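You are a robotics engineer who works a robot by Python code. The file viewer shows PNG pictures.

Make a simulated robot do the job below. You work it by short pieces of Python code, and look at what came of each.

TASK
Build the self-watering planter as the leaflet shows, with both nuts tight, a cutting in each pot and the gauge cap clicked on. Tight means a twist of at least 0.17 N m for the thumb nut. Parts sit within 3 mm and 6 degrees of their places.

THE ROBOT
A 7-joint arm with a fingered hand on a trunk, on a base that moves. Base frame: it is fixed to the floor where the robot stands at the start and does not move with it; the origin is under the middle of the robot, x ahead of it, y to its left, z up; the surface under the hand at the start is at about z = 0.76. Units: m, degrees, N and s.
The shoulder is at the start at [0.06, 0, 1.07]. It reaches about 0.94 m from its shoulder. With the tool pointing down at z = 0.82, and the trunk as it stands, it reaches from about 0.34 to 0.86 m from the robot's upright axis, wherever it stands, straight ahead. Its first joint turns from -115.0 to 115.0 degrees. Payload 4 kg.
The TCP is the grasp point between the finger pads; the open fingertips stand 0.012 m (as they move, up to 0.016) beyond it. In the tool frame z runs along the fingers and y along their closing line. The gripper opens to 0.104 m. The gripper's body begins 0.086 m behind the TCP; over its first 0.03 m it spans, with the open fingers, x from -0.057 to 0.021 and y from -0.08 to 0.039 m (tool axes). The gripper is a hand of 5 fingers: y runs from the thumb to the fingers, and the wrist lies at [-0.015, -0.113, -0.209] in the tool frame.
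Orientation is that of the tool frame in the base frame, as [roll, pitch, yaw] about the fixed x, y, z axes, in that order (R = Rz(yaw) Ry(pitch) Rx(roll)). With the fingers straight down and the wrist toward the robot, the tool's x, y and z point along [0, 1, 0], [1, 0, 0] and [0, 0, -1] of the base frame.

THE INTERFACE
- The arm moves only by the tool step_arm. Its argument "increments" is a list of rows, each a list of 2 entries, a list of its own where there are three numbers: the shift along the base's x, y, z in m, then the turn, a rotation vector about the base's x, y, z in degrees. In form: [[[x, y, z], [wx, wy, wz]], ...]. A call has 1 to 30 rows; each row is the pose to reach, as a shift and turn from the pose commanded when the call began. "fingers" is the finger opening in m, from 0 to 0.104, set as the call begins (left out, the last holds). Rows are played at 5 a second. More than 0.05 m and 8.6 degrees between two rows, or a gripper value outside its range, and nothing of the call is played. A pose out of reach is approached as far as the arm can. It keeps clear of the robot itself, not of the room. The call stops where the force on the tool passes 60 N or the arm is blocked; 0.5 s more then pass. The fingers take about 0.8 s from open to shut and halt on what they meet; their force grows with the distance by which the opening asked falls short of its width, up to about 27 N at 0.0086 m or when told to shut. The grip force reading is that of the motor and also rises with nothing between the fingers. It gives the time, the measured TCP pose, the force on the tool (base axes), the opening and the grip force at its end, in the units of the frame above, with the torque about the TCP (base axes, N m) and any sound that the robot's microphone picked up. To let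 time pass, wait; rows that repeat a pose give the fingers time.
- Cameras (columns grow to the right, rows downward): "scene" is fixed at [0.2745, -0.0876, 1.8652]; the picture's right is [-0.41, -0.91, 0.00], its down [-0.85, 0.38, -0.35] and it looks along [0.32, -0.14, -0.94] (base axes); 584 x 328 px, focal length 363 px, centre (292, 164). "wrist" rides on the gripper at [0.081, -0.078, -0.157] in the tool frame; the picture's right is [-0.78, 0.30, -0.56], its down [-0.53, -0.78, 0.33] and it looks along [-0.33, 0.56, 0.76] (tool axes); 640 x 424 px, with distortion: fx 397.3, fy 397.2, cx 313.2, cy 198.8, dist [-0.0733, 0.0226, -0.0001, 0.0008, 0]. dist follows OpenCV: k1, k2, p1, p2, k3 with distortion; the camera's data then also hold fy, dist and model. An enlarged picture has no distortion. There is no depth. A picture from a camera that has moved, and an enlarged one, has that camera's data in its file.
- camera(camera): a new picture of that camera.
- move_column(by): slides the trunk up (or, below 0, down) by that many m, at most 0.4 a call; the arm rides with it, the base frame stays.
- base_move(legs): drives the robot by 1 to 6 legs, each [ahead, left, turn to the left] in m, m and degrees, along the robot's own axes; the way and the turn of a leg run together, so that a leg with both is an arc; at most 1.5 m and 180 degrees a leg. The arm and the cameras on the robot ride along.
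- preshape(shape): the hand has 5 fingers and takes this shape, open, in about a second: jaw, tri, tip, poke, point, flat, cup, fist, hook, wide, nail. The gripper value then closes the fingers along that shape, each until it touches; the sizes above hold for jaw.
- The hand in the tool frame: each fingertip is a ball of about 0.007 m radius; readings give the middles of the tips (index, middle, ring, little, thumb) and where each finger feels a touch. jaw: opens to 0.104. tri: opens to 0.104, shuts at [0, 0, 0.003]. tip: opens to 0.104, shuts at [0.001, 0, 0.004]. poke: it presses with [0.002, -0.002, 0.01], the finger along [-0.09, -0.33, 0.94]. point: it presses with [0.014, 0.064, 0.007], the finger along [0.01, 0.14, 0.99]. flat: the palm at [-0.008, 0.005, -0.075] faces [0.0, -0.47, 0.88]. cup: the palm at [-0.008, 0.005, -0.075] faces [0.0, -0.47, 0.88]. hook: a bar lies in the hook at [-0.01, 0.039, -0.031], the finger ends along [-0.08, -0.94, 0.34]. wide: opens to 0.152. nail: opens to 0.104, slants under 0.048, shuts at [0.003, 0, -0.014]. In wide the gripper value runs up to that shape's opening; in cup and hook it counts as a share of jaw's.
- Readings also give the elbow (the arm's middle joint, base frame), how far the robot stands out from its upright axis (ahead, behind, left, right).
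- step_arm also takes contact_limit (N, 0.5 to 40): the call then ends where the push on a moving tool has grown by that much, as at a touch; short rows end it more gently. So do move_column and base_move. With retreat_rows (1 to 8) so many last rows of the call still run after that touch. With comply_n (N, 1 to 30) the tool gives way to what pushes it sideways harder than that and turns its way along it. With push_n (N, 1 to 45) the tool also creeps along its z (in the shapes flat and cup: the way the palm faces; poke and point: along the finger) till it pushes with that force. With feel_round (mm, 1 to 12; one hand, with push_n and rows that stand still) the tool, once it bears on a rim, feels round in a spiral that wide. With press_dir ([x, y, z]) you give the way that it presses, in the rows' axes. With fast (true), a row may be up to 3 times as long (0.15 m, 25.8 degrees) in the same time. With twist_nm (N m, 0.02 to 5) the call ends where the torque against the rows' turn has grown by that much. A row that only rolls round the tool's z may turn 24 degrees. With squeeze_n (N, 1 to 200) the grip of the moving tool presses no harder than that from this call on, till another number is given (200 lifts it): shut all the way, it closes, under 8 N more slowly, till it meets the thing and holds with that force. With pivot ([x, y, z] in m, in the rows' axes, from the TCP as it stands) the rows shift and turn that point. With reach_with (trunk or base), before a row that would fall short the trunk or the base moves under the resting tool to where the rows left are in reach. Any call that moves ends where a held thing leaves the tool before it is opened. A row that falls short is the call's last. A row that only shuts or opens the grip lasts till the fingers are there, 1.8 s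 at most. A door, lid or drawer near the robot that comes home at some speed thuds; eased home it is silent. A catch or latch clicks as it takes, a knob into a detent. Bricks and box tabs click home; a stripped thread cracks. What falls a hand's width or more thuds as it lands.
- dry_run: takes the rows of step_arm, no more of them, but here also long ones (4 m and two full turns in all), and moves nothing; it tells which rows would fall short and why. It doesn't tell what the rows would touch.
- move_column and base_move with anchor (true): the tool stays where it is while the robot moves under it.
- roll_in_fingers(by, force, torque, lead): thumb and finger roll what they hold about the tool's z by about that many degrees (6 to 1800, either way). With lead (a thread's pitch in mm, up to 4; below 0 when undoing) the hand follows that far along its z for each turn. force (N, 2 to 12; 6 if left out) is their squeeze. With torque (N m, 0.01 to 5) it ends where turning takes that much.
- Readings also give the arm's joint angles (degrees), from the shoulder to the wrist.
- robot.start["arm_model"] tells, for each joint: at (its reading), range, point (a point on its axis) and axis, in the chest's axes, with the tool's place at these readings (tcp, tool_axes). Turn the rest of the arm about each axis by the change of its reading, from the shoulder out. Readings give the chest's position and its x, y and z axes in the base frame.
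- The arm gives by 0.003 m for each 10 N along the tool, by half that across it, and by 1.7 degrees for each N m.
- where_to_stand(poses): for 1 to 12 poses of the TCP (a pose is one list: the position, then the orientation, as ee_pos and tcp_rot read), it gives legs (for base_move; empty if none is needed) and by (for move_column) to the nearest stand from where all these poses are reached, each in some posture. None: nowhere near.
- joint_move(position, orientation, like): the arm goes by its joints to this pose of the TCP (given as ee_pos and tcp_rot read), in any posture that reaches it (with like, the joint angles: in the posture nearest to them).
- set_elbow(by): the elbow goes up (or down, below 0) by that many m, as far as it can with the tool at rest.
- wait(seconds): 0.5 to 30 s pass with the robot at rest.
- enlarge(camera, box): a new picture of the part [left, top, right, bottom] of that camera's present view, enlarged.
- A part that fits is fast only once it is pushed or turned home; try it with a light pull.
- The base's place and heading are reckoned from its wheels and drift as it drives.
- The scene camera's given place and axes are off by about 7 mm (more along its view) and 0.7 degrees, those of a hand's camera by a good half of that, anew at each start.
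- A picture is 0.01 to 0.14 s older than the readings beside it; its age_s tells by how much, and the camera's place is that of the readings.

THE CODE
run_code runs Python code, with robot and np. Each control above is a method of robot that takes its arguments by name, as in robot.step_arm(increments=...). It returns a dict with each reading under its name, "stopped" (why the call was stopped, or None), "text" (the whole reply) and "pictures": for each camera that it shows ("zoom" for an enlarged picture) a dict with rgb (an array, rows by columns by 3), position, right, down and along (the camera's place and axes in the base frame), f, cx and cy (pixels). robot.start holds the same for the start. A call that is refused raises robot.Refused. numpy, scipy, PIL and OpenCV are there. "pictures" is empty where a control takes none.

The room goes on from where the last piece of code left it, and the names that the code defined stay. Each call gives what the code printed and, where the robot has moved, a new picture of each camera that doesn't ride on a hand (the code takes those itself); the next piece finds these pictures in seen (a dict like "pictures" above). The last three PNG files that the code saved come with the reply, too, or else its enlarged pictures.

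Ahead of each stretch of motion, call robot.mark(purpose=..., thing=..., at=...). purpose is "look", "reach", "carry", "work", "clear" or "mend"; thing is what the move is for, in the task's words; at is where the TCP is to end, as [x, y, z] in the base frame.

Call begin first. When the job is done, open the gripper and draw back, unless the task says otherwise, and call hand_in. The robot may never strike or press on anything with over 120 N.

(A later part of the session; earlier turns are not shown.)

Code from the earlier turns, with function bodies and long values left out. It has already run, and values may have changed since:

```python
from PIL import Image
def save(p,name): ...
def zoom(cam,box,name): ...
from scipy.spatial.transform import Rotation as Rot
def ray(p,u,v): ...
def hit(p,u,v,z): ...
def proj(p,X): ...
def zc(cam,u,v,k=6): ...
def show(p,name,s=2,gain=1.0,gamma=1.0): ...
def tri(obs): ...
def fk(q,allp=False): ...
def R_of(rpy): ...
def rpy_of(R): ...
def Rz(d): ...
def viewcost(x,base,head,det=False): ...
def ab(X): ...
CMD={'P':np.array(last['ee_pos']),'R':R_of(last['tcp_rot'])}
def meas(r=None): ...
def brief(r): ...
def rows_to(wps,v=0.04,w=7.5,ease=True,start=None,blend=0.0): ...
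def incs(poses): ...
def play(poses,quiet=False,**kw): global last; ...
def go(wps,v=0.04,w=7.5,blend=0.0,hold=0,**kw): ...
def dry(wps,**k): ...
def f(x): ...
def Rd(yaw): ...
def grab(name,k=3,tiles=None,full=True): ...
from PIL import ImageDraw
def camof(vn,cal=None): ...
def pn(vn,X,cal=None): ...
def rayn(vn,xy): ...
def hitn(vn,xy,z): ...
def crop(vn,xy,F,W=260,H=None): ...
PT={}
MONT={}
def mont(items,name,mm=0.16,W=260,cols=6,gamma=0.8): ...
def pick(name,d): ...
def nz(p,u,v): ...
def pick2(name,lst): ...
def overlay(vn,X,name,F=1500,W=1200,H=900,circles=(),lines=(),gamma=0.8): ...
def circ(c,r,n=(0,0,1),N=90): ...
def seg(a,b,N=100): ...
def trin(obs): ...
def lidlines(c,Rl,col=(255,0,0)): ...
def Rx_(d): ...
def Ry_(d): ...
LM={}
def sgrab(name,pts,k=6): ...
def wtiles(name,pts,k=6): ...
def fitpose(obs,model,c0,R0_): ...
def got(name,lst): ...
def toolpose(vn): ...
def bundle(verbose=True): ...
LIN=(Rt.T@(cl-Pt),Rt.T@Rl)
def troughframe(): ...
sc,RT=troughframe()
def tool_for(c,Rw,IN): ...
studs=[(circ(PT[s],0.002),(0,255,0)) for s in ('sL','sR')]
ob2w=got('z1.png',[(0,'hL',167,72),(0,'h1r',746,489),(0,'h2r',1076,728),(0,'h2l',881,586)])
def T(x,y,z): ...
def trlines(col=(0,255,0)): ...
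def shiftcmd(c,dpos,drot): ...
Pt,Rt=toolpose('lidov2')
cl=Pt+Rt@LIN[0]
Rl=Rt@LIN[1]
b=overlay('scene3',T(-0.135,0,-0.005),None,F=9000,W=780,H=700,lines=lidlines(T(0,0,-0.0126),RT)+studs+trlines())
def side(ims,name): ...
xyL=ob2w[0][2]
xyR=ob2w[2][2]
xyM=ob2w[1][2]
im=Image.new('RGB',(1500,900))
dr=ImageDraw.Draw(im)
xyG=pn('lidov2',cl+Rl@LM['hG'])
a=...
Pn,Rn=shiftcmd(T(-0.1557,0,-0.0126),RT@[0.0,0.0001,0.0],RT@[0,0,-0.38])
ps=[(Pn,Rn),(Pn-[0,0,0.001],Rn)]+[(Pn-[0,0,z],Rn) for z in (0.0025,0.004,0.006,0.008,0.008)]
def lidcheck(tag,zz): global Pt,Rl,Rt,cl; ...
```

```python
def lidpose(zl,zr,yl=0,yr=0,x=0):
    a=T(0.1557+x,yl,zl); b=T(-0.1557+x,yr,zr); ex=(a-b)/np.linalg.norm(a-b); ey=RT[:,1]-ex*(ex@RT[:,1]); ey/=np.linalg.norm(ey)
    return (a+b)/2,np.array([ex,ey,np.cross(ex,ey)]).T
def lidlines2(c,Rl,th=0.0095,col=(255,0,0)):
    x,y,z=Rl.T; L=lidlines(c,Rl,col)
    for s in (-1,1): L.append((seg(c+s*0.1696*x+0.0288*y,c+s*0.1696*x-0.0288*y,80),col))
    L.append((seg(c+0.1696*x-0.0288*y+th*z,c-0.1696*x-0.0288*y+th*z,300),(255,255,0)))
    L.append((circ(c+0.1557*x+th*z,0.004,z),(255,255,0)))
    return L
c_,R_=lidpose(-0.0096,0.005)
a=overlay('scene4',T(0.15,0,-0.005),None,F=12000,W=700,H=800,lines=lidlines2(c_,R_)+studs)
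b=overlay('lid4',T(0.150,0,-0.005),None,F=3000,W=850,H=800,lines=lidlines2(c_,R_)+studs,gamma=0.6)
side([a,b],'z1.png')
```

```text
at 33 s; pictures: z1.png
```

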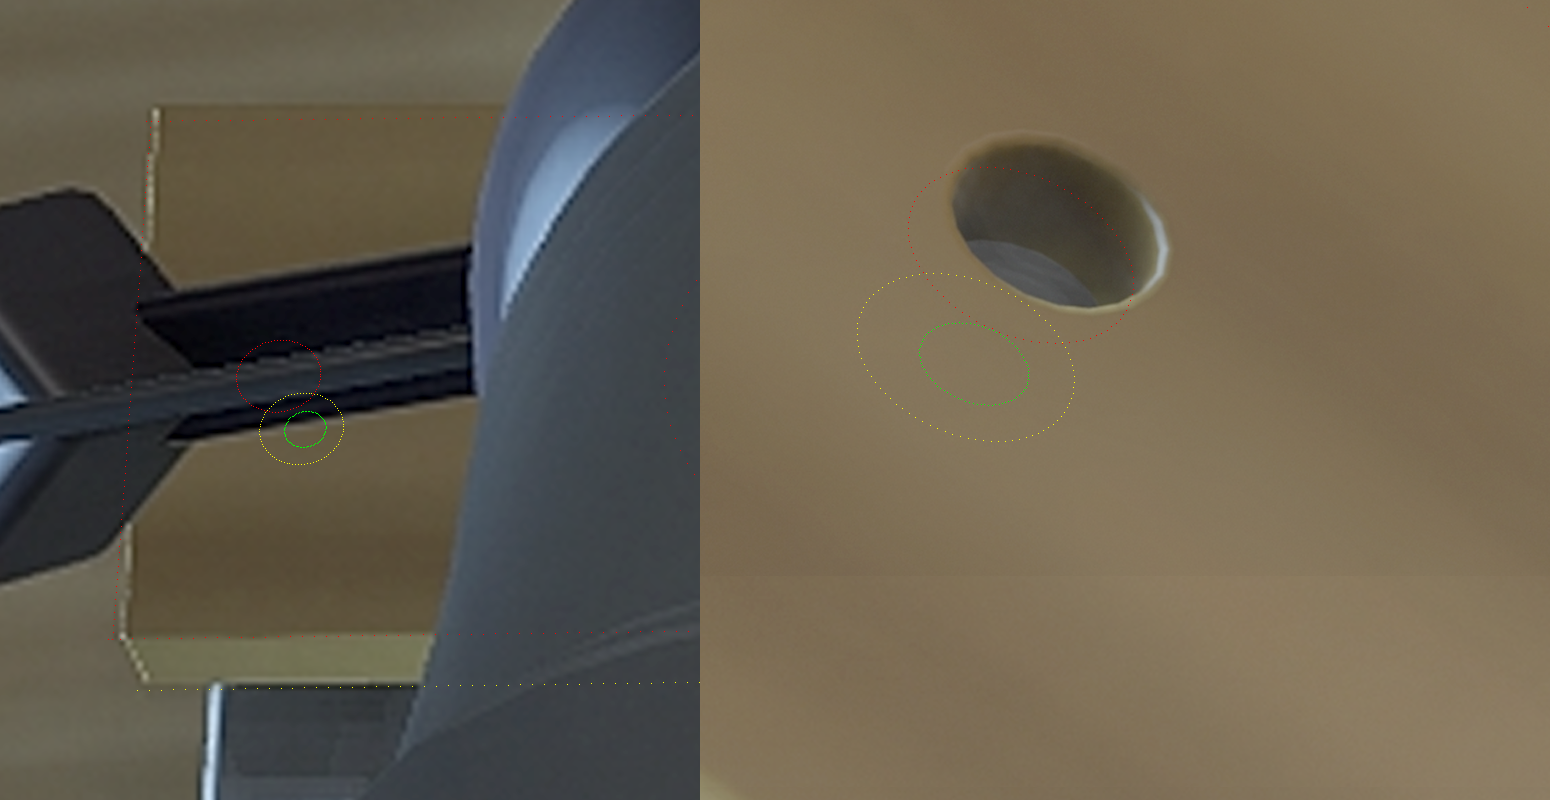

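```python
Pn,Rn=shiftcmd(T(-0.1557,0,0),RT@[0.0003,0.0,0.0],RT@[1.0*0,0,-0.32])
ps=[(Pn,Rn),(Pn,Rn)]+[(Pn-[0,0,z],Rn) for z in (0.0015,0.003,0.005,0.007,0.009,0.009)]
r=play(ps,contact_limit=2.5)
lidcheck('5',0.005)
c_,R_=lidpose(-0.0005,0.0104)
a=overlay('scene5',T(0.15,0,-0.005),None,F=12000,W=700,H=800,lines=lidlines2(c_,R_)+studs)
b=overlay('lid5',T(0.150,0,-0.005),None,F=3000,W=850,H=800,lines=studs,gamma=0.6)
side([a,b],'z1.png')
```

```text
time_s=34.6 | stopped=None | ee_pos=[0.9373, -0.1377, 0.8473] | tcp_rot=[176.4, 8.8, 69.6] | contact_force=[-0.4, -0.2, -0.3] | wrist_torque=[-0.06, -0.01, -0.12] | grip_width=0.0499 | grip_force=15.0 | joint angles=[-17.0, 65.9, -5.4, 68.0, -57.5, 15.5, 66.5] {'touch': [[0.0059, 0.0286, 0.0039], [-0.0107, 0.0279, 0.005], None, None, [0.0005, -0.0301, 0.0028]], "joints allow a turn about the tool's z of": [80.0, -90.0]}
pred [-0.0785 -0.1134  5.6556] [ 0.2199 -0.1061 -0.702 ]
at 35 s; pictures: scene, z2.png, z1.png
```

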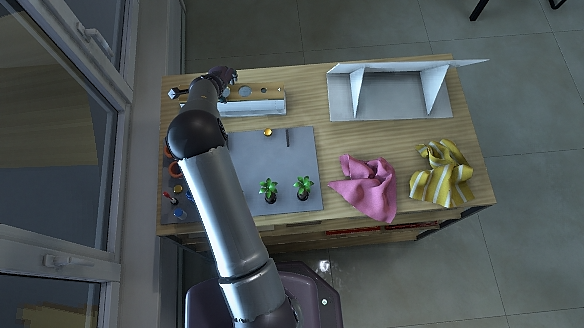

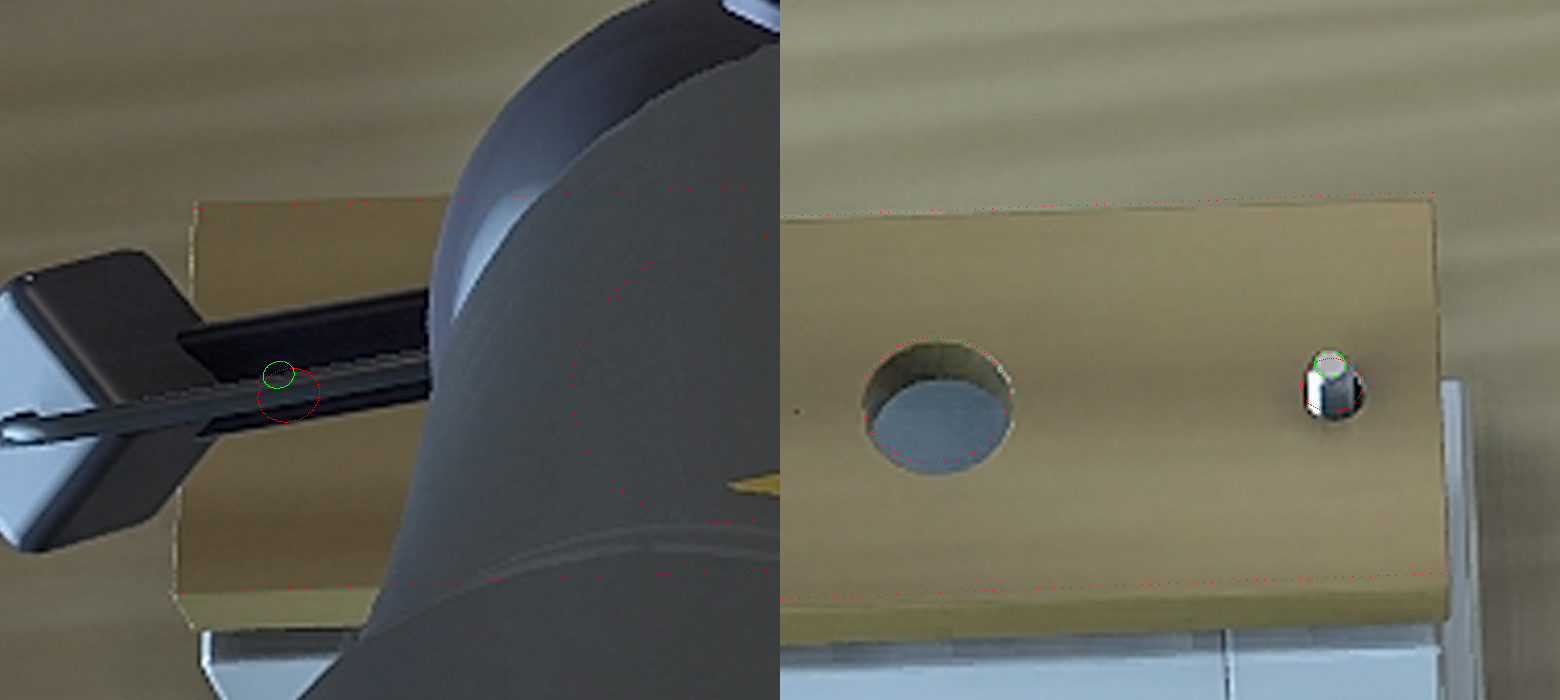

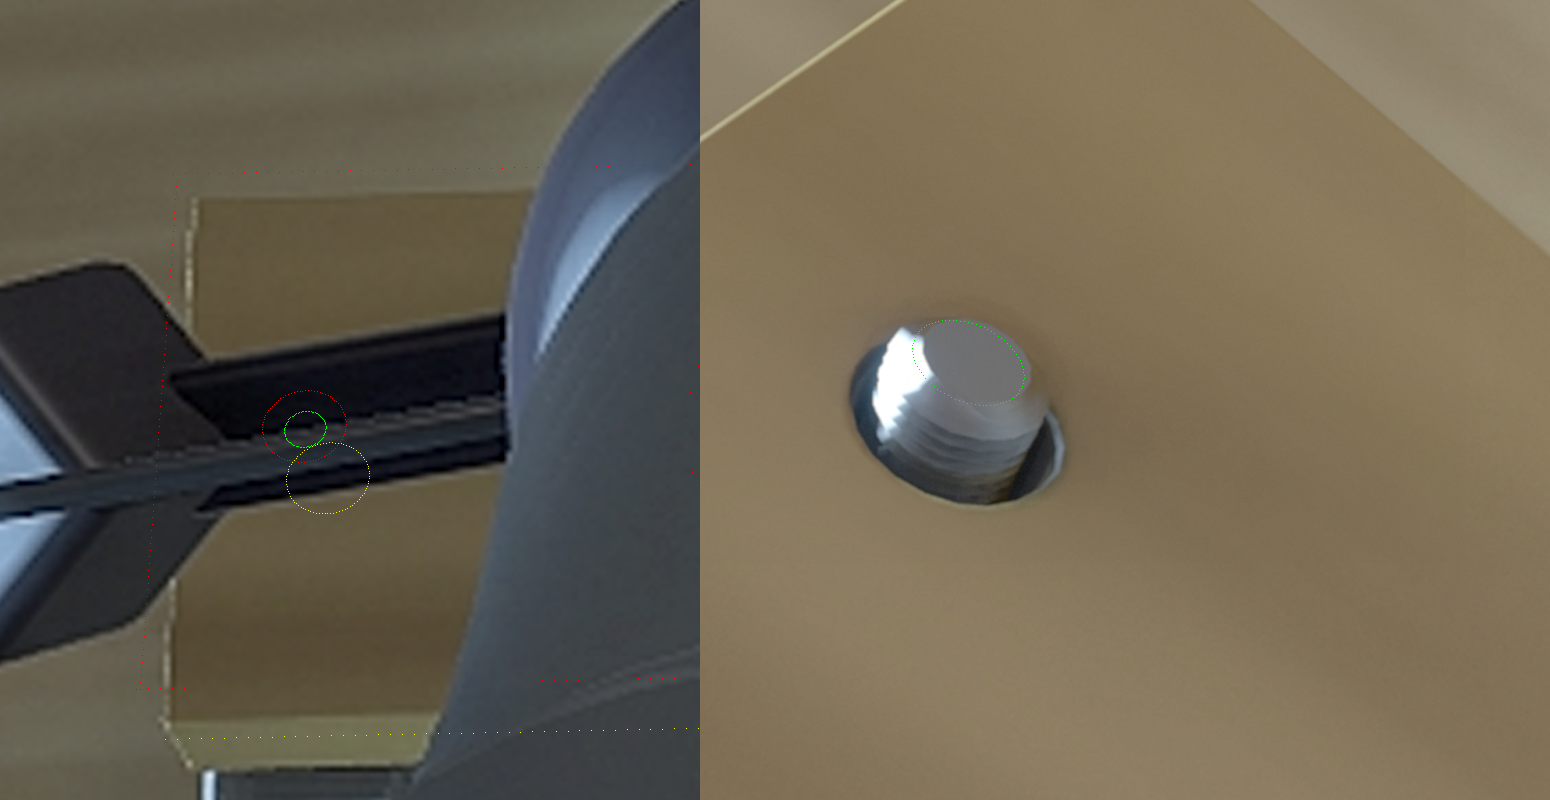

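```python
Pn,Rn=CMD['P']+RT@[0,0.0003,0],CMD['R']
r=play([(Pn-[0,0,z],Rn) for z in (0.002,0.0035,0.005,0.006,0.0065,0.0065)],contact_limit=3)
lidcheck('6',0.0104)
def cyl(c,r,z0,z1,col=(255,0,0)): return [(circ([c[0],c[1],z],r),col) for z in (z0,z1)]
ims=[overlay(vn,PT['nut2']-[0,0,0.008],None,F=F,W=390,H=390,lines=cyl(PT['nut2'],0.0125,0.7854,0.7714)+cyl(PT['nut2'],0.0125,0.7675,0.7675,(0,255,0))) for vn,F in (('v1',3000),('start',5000),('mid',3500),('scene',12000))]
side(ims,'z1.png')
```

```text
time_s=36.0 | stopped=stopped in row 5: the force on the tool changed by as much as was asked; the commanded pose now lies on the row's line, as far along as the tool got | ee_pos=[0.9383, -0.1356, 0.8456] | tcp_rot=[176.5, 8.9, 69.8] | contact_force=[0.7, 0.3, 0.7] | wrist_torque=[-0.02, 0.07, -0.11] | grip_width=0.0505 | grip_force=15.0 | joint angles=[-17.1, 66.3, -5.6, 67.7, -57.3, 15.5, 66.5] {'touch': [[0.0063, 0.0284, 0.0038], [-0.0107, 0.0275, 0.0047], [-0.0235, 0.0235, 0.007], None, [-0.0009, -0.0302, 0.0027]], "joints allow a turn about the tool's z of": [80.0, -90.0], 'stopped in row 5': "the force on the tool changed by as much as was asked; the commanded pose now lies on the row's line, as far along as the tool got"}
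pred [ 1.3625 -0.0452  8.2202] [ 0.286  -0.0758 -0.7013]
at 36 s; pictures: scene, z2.png, z1.png
```

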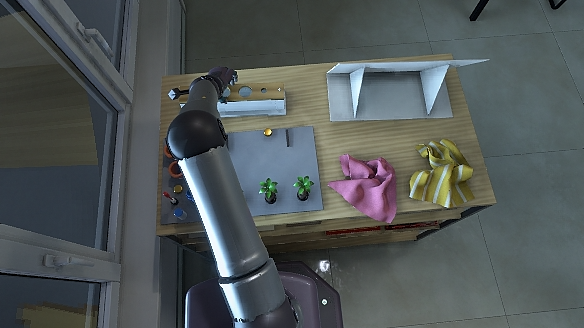

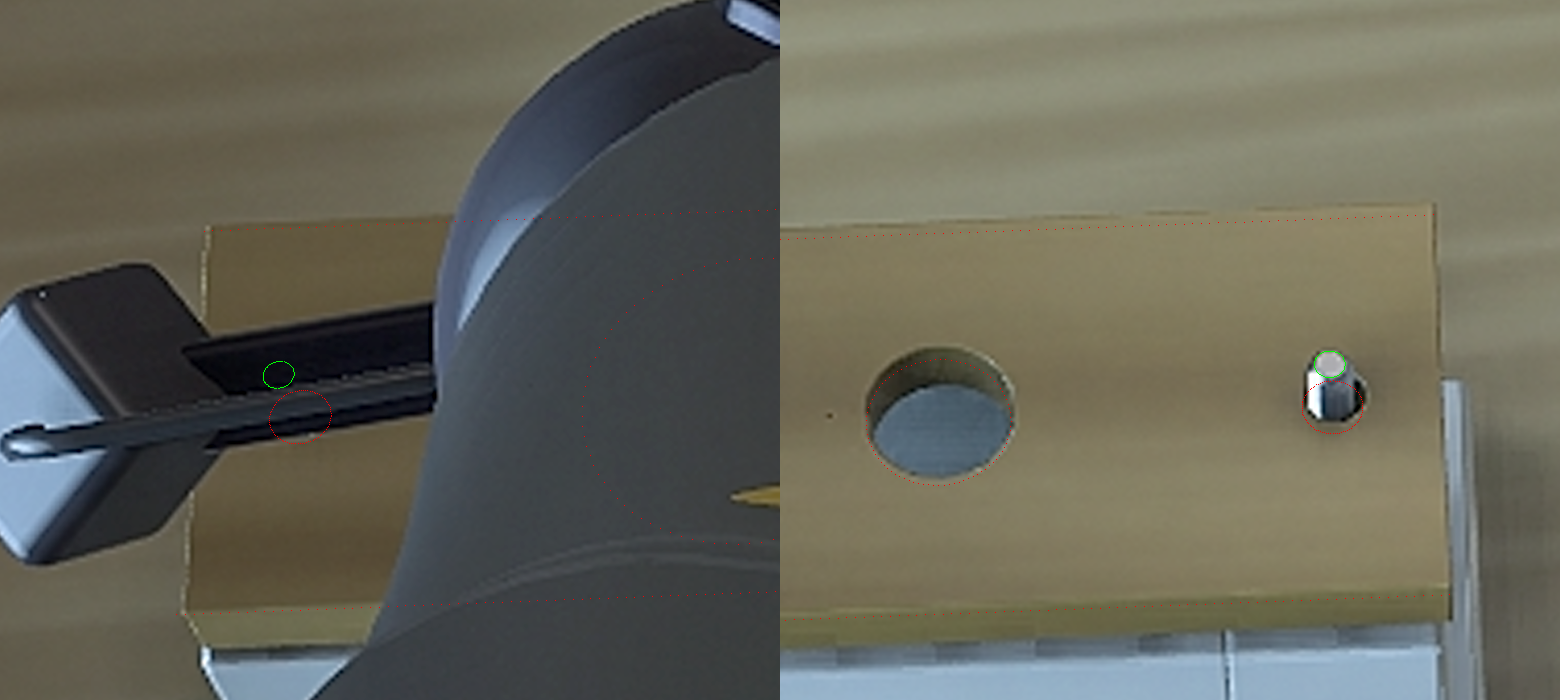

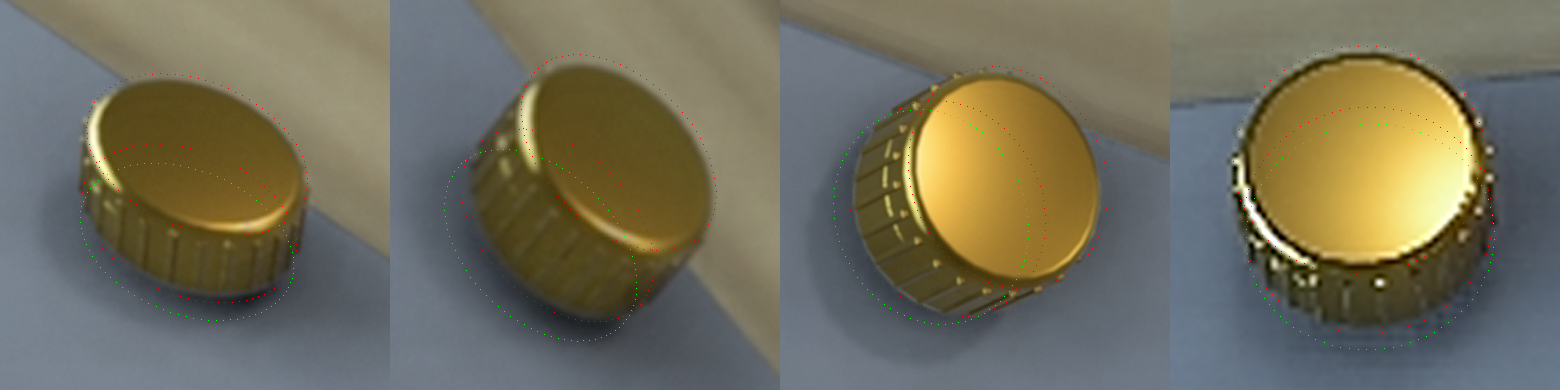

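```python
robot.mark(purpose='clear',thing='lid',at=(CMD['P']+[0,0,0.04]).tolist())
P,R=CMD['P'].copy(),CMD['R'].copy()
r=play([(P,R),(P+[0,0,0.0005],R)],fingers=0.076,quiet=True)
YN=58
robot.mark(purpose='reach',thing='thumb nut',at=[float(PT['nut2'][0]),float(PT['nut2'][1]),0.7835])
above=np.array([PT['nut2'][0],PT['nut2'][1],0.86])
r=go([(P+[0,0,0.042],R),((P+above)/2*[1,1,0]+[0,0,0.892],Rd(YN+4)),(above,Rd(YN))],v=0.03,blend=0.8)
r=robot.preshape(shape='tip'); last=r; print(r['text'])
d=grab('nut2a',k=3); show(d['full'],'w.png',2)
sgrab('scene7',[PT['sL'],PT['sR'],sc])
c_,R_=lidpose(0.0095,0.0095)
overlay('scene7',sc,'z2.png',F=5000,W=1560,H=600,lines=lidlines2(c_,R_,0.0104)+studs);
```

```text
time_s=39.8 | stopped=None | ee_pos=[0.7746, -0.2189, 0.8607] | tcp_rot=[179.6, -0.3, 58.3] | contact_force=[0.2, -0.3, 0.1] | wrist_torque=[-0.01, 0.03, 0.0] | grip_width=0.0757 | grip_force=0.1 | joint angles=[-20.6, 53.9, -27.1, 100.8, -46.1, -10.9, 71.7] {"joints allow a turn about the tool's z of": [170.0, -350.0]}
time_s: 40.7
ee_pos: [0.7747, -0.2189, 0.861]
tcp_rot: [179.6, -0.3, 58.3]
contact_force: [-0.4, -0.9, 0.9]
wrist_torque: [0.01, -0.01, -0.01]
grip_width: 0.0983
grip_force: 0.1
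shape: tip
fingertips: [[-0.0005, 0.0592, 0.0025], [-0.0094, -0.0031, -0.0455], [-0.0262, -0.0087, -0.0505], [-0.0371, -0.0084, -0.0557], [0.0003, -0.0599, 0.0011]]
joint angles: [-20.6, 53.8, -27.1, 100.8, -46.1, -10.8, 71.7]
elbow: [0.5362, -0.0193, 1.3558]
trunk travel left (down, up): [-0.73, 0.26]
robot x, y, heading: [0.1945, -0.0074, -19.3]
stands out: [0.684, 0.276, 0.276, 0.276]
chest position: [0.1985, -0.0086, 1.1493]
chest axes: [[0.9457, -0.3252, -0.0018], [0.3252, 0.9457, -0.0009], [0.002, 0.0003, 1.0]]
at 41 s; pictures: scene, w.png, z2.png
```

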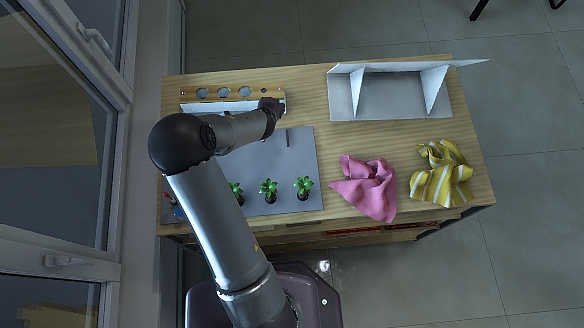

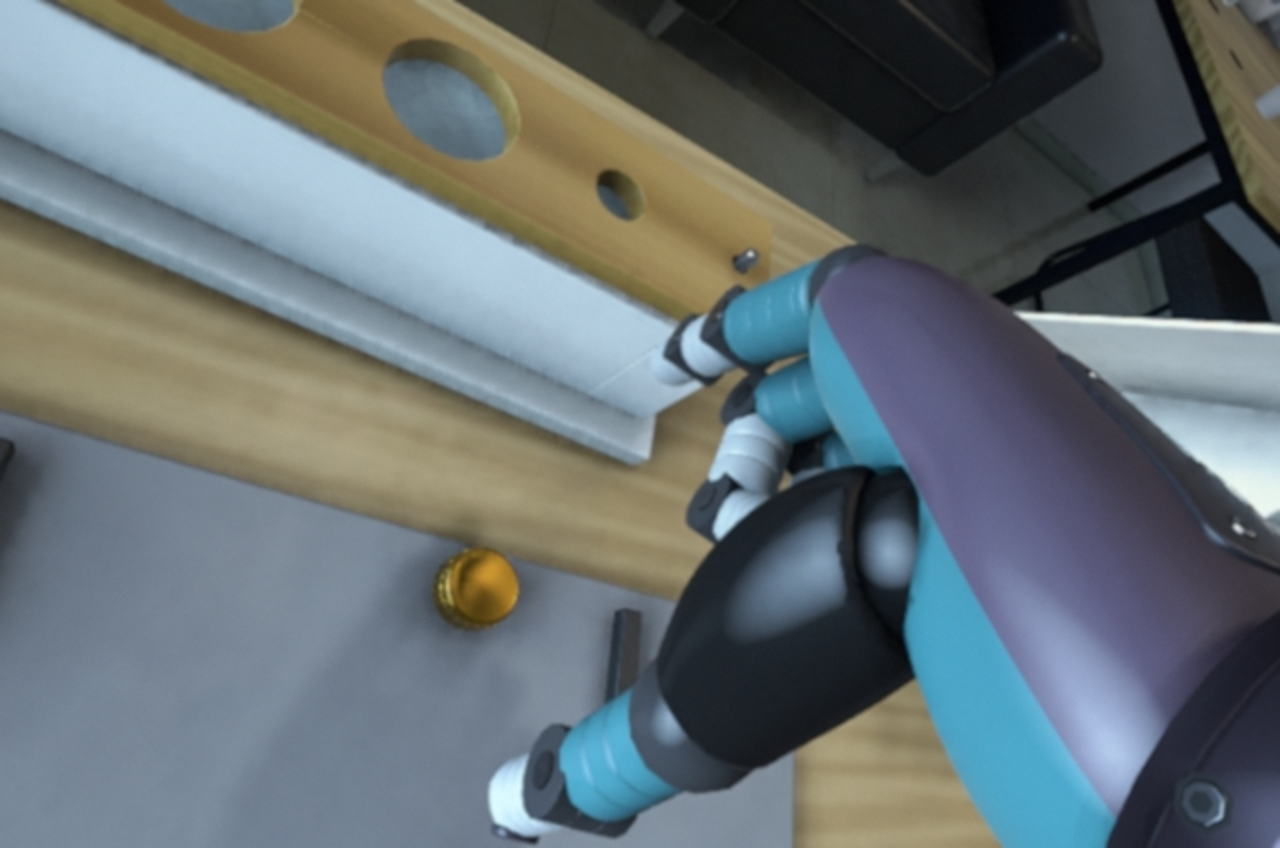

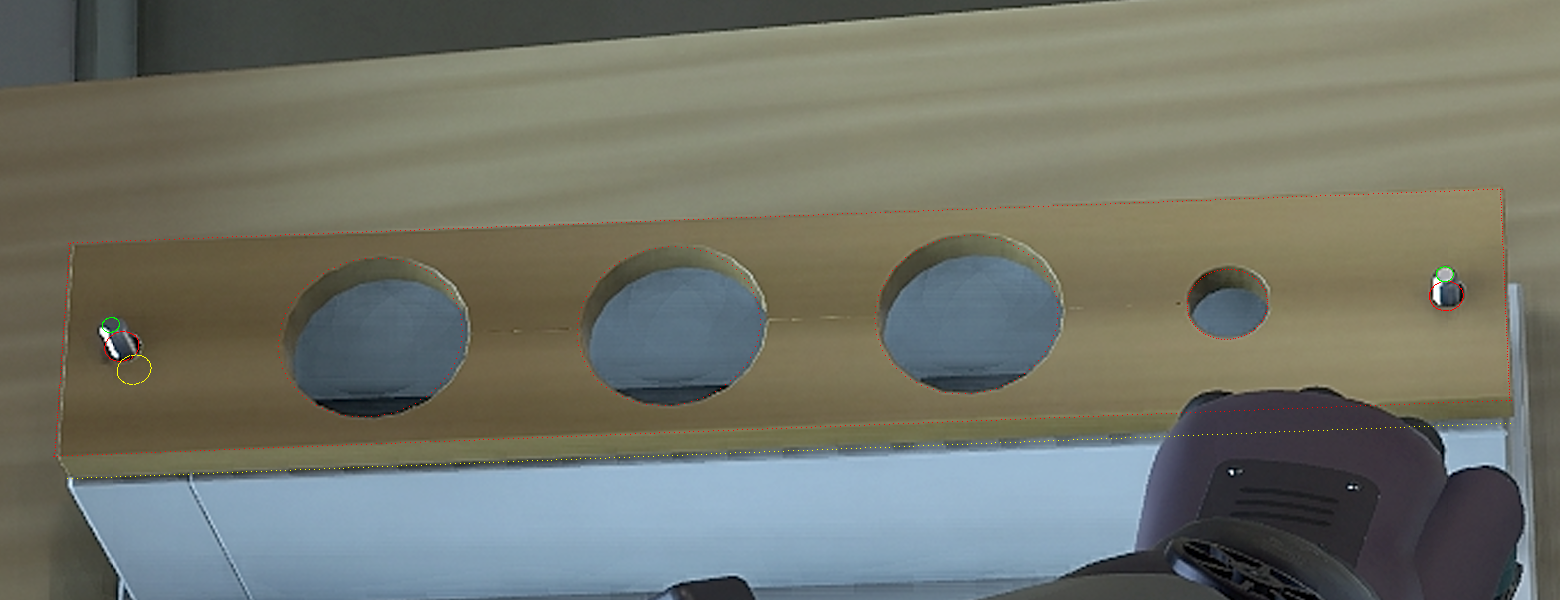

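```python
wtiles('nut2a',[PT['sR'],T(-0.104,-0.02,0.015),T(-0.04,-0.03,0.02),T(0.02,-0.03,0.02),PT['nut2']])
a=overlay('nut2a',T(-0.09,-0.01,0.015),None,F=2400,W=1100,H=800,lines=lidlines2(c_,R_,0.0104)+studs,gamma=0.9)
b=overlay('nut2a',PT['nut2'],None,F=3000,W=450,H=800,lines=cyl(PT['nut2'],0.0120,0.7854,0.7724))
side([a,b],'z1.png')
```

```text
at 41 s; pictures: z1.png
```

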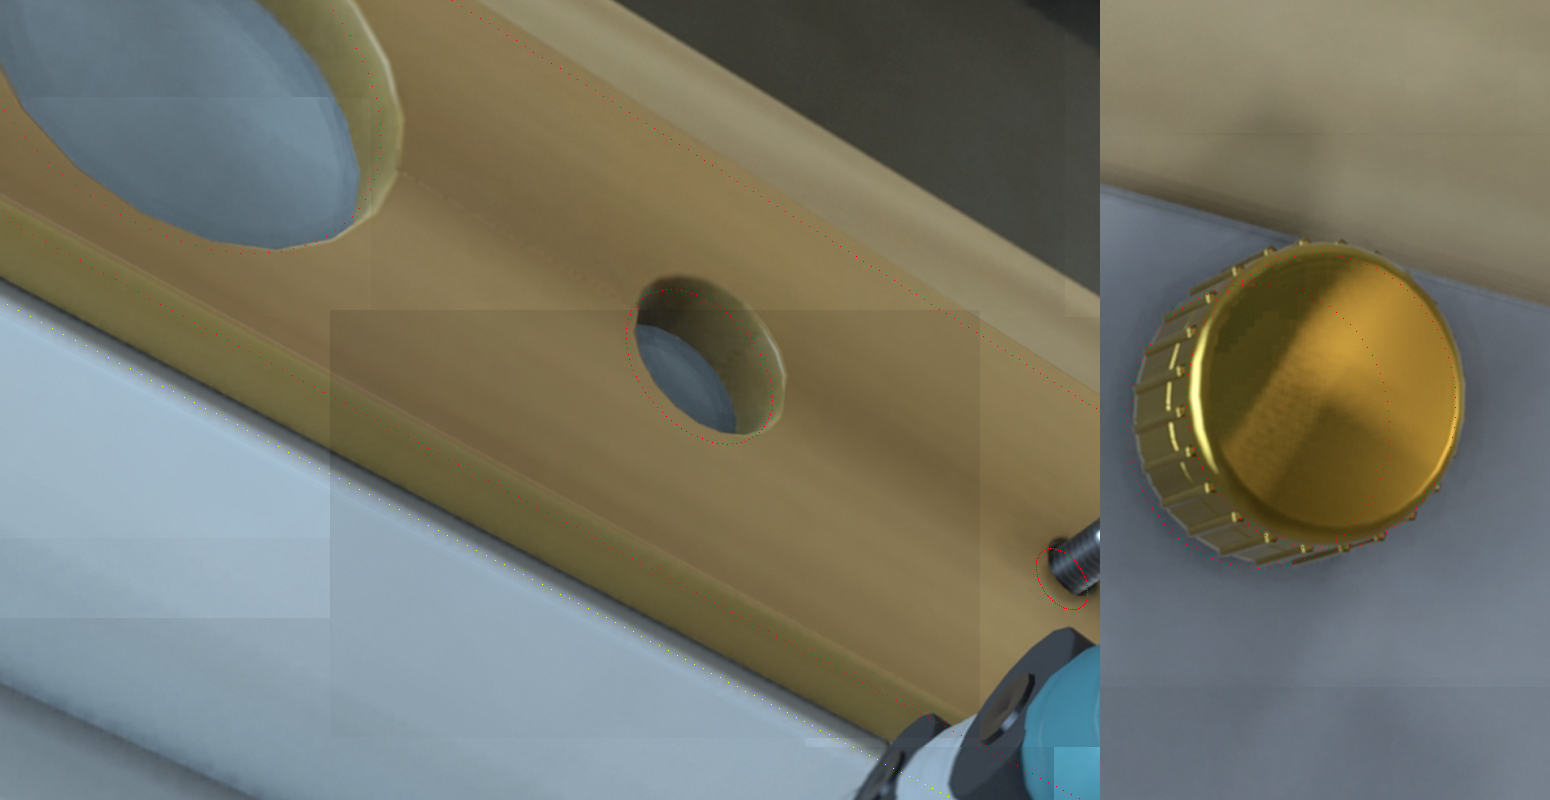

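```python
g=np.array([PT['nut2'][0]+0.0004,PT['nut2'][1]+0.0002,0.7845])
r=go([(g+[0,0,0.03],Rd(YN)),(g,Rd(YN))],v=0.018,fingers=0.042,hold=1); print(r['fingertips'])
def tipsov(vn,col=(0,255,0)):
    Pt,Rt=toolpose(vn); C,_=camof(vn)
    tp=[Pt+Rt@np.array(last['fingertips'][i]) for i in (0,4)]
    return [(circ(t,0.007,t-C),col) for t in tp]+[(seg(tp[0],tp[1],60),col)]
def close_look(vn,extra=()):
    d=grab(vn,k=3); Pt,Rt=toolpose(vn); wtiles(vn,[Pt,Pt+Rt@[0,0,0.02]]+list(extra)); return Pt,Rt
Pt,Rt=close_look('nut2b')
overlay('nut2b',Pt,'z1.png',F=2600,W=1100,H=1000,lines=tipsov('nut2b')+cyl(PT['nut2'],0.0120,0.7854,0.7724));
```

```text
time_s=42.6 | stopped=None | ee_pos=[0.7745, -0.2204, 0.784] | tcp_rot=[179.8, -0.1, 57.9] | contact_force=[0.7, -0.1, -0.2] | wrist_torque=[0.01, 0.02, 0.0] | grip_width=0.0413 | grip_force=0.0 | joint angles=[-25.1, 68.2, -32.8, 96.3, -35.9, -18.2, 71.7] {"joints allow a turn about the tool's z of": [160.0, -350.0]}
[[-0.0002, 0.0278, 0.0043], [-0.0091, -0.003, -0.0464], [-0.0246, -0.0064, -0.0552], [-0.0368, -0.0081, -0.0613], [0.0, -0.0284, 0.0031]]
at 43 s; pictures: scene, z1.png
```

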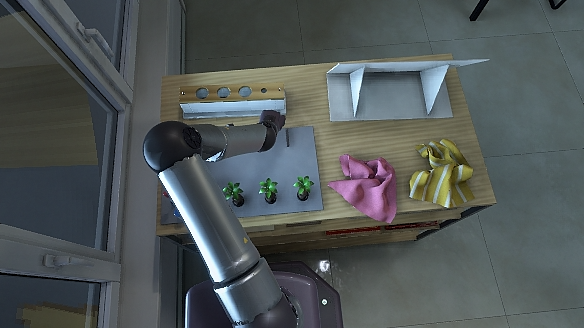

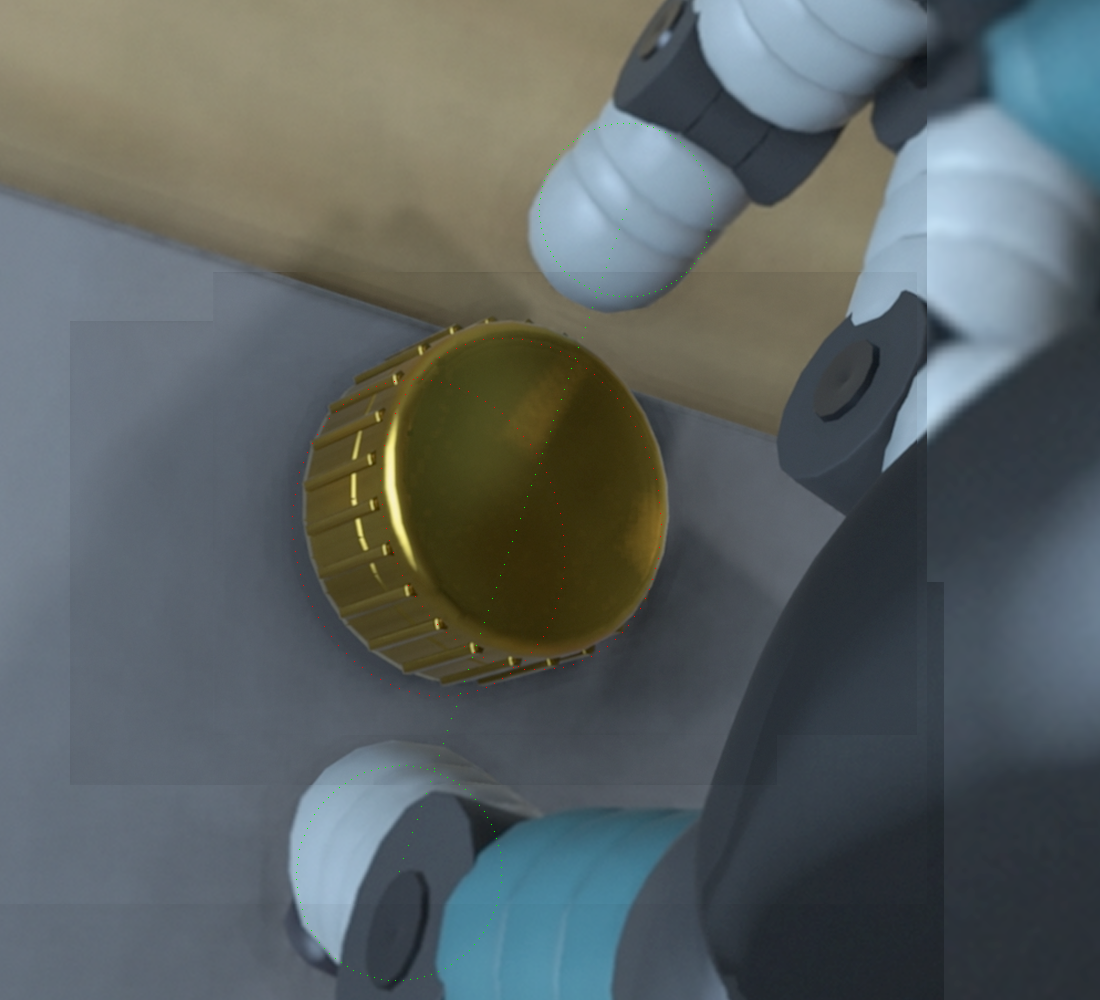

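```python
def px(name,U,V,i=0):
    vn,n0,xy,F,cx,cy=MONT[name][i]; return vn,xy+np.array([U-cx,V-cy])/F
X=hitn(*px('z1.png',526,489),0.7854); e=Rt.T@(X-Pt); print(X,e,Pt,CMD['P'])
sh=Rt@[e[0],e[1],0]; Pn=CMD['P']+sh
r=play([(Pn,CMD['R'])]*2,quiet=True)
r=play([(Pn,CMD['R'])],fingers=0.0,squeeze_n=8); print(r['fingertips'])
Pt,Rt=close_look('nut2c')
overlay('nut2c',Pt,'z1.png',F=2600,W=1100,H=1000,lines=tipsov('nut2c')+cyl(Pt,0.0120,0.7854,0.7724));
print(Pt,rpy_of(Rt))
```

```text
[ 0.7762 -0.218   0.7854] [ 0.0033 -0.0014 -0.0023] [ 0.7756 -0.2215  0.7831] [ 0.7757 -0.2176  0.7845]
time_s=45.1 | stopped=None | ee_pos=[0.7755, -0.2156, 0.7844] | tcp_rot=[179.8, -0.1, 57.9] | contact_force=[0.5, -0.4, 0.4] | wrist_torque=[0.0, -0.02, 0.0] | grip_width=0.02 | grip_force=8.4 | joint angles=[-25.7, 68.1, -32.9, 96.5, -35.4, -18.0, 71.7] {'mean force': [0.01, 0.05, 0.05], 'touch': [[-0.0015, 0.012, 0.0039], None, None, None, [-0.0011, -0.0117, 0.0034]], "joints allow a turn about the tool's z of": [160.0, -350.0]}
[[0.0004, 0.0163, 0.0044], [-0.0087, -0.0036, -0.0546], [-0.0249, -0.007, -0.0617], [-0.0365, -0.0072, -0.0664], [0.0007, -0.0176, 0.0032]]
[ 0.7764 -0.2166  0.7842] [179.7093  -0.0986  57.7849]
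at 45 s; pictures: scene, z1.png
```

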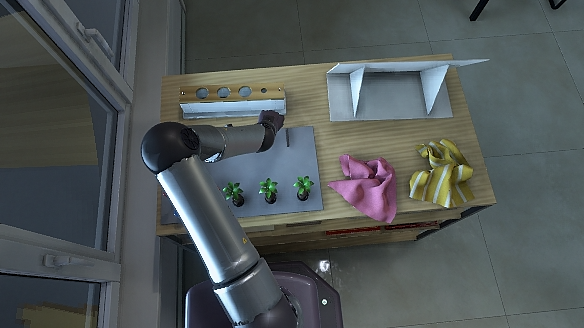

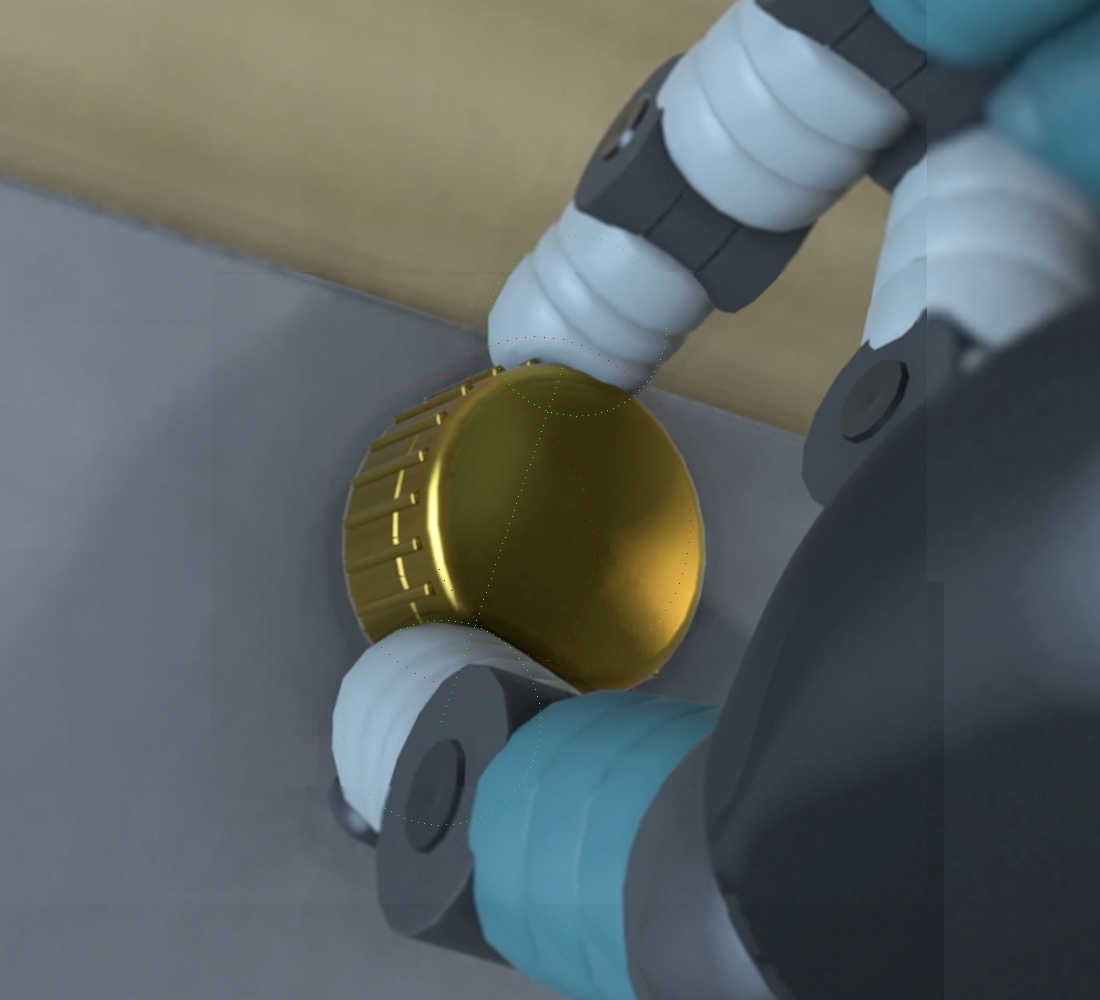

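```python
X=hitn(*px('z1.png',563,529),0.7854); NIN=Rt.T@(X-Pt); print(NIN)
robot.mark(purpose='carry',thing='thumb nut',at=[float(PT['sR'][0]),float(PT['sR'][1]),0.867])
Rn=Rd(YN); hov=PT['sR']-Rn@[NIN[0],NIN[1],0]; hov[2]=0.8515+0.0168+0.021
P=CMD['P'].copy()
r=go([(P+[0,0,0.03],Rn),(P*0.7+hov*0.3+[0,0,0.068],Rn),(hov,Rn)],v=0.028,blend=1.0,hold=2)
Pt,Rt=close_look('nut2d',[PT['sR'],T(-0.104,0,0.01)])
sgrab('scene8',[PT['sR']+[0,0,0.02]])
nt=Pt+Rt@NIN
a=overlay('nut2d',Pt+Rt@[0.01,0,0.015],None,F=2400,W=1000,H=1000,lines=cyl(nt,0.0120,nt[2],nt[2]-0.013)+studs+lidlines2(c_,R_,0.0104,(255,128,0)))
b=overlay('scene8',PT['sR']+[0,0,0.02],None,F=8000,W=560,H=1000,lines=cyl(nt,0.0120,nt[2],nt[2]-0.013)+studs)
side([a,b],'z1.png'); MONT['z1.png']=[('nut2d',None,pn('nut2d',Pt+Rt@[0.01,0,0.015]),2400,500,500),('scene8',None,pn('scene8',PT['sR']+[0,0,0.02]),8000,1280,500)]
print(Pt,rpy_of(Rt),nt)
```

```text
[-0.0012 -0.002  -0.0012]
time_s=48.2 | stopped=None | ee_pos=[0.8741, -0.3022, 0.8888] | tcp_rot=[179.8, -0.1, 57.9] | contact_force=[-0.2, 0.0, -0.2] | wrist_torque=[0.01, 0.01, -0.01] | grip_width=0.0199 | grip_force=8.2 | joint angles=[14.1, 60.1, 16.0, 72.2, -57.0, 18.2, 52.8] {'mean force': [0.19, -0.02, -0.32], 'touch': [[-0.0003, 0.0114, 0.0044], None, None, None, [-0.0012, -0.0125, 0.0027]], "joints allow a turn about the tool's z of": [90.0, -90.0]}
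[ 0.8754 -0.302   0.8897] [179.7382  -0.1082  57.802 ] [ 0.873  -0.3019  0.8908]
at 48 s; pictures: scene, z1.png
```

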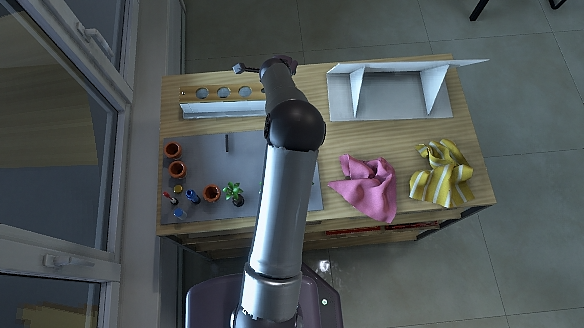

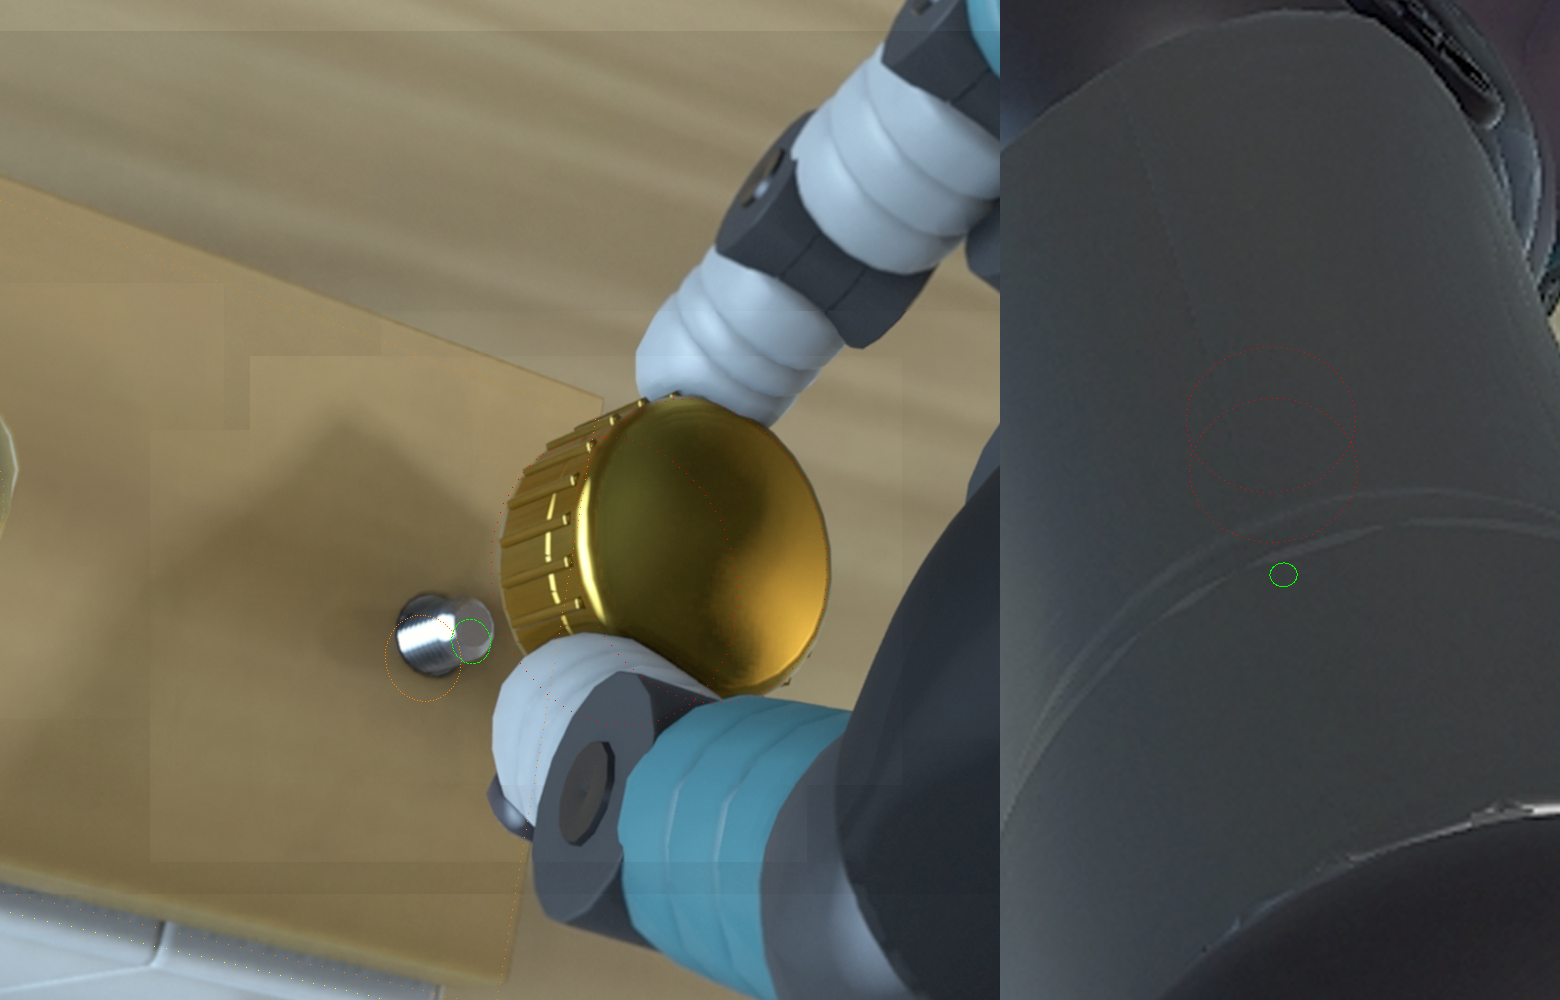

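```python
S=hitn(*px('z1.png',473,632),0.8515); dxy=(S-nt)*[1,1,0]; print(dxy)
Pn=CMD['P']+dxy; Rn=CMD['R']
ps=[(Pn-[0,0,z],Rn) for z in (0.004,0.009,0.014,0.0175,0.0195,0.021,0.0225,0.024,0.0255,0.027,0.028,0.028)]
r=play(ps,contact_limit=2.5)
Pt,Rt=close_look('nut2e',[PT['sR'],T(-0.104,0,0.01)])
nt=Pt+Rt@NIN; print(Pt,nt)
overlay('nut2e',Pt+Rt@[0.01,0,0.005],'z1.png',F=2400,W=1200,H=1000,lines=cyl(nt,0.0120,nt[2],nt[2]-0.013)+studs+lidlines2(c_,R_,0.0104,(255,128,0)));
```

```text
[-0.0001 -0.0005 -0.    ]
time_s=50.7 | stopped=stopped in row 10: the force on the tool changed by as much as was asked; the commanded pose now lies on the row's line, as far along as the tool got | ee_pos=[0.8748, -0.3035, 0.8666] | tcp_rot=[179.8, -0.1, 57.9] | contact_force=[0.2, -1.5, 1.0] | wrist_torque=[0.01, -0.02, 0.0] | grip_width=0.0199 | grip_force=7.7 | joint angles=[12.6, 62.3, 13.2, 71.6, -57.6, 15.7, 54.9] {'touch': [[-0.0009, 0.0121, 0.0039], None, None, None, [-0.0002, -0.012, 0.0029]], "joints allow a turn about the tool's z of": [90.0, -90.0], 'stopped in row 10': "the force on the tool changed by as much as was asked; the commanded pose now lies on the row's line, as far along as the tool got"}
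[ 0.8744 -0.3042  0.8668] [ 0.8721 -0.3041  0.8679]
at 51 s; pictures: scene, z1.png
```

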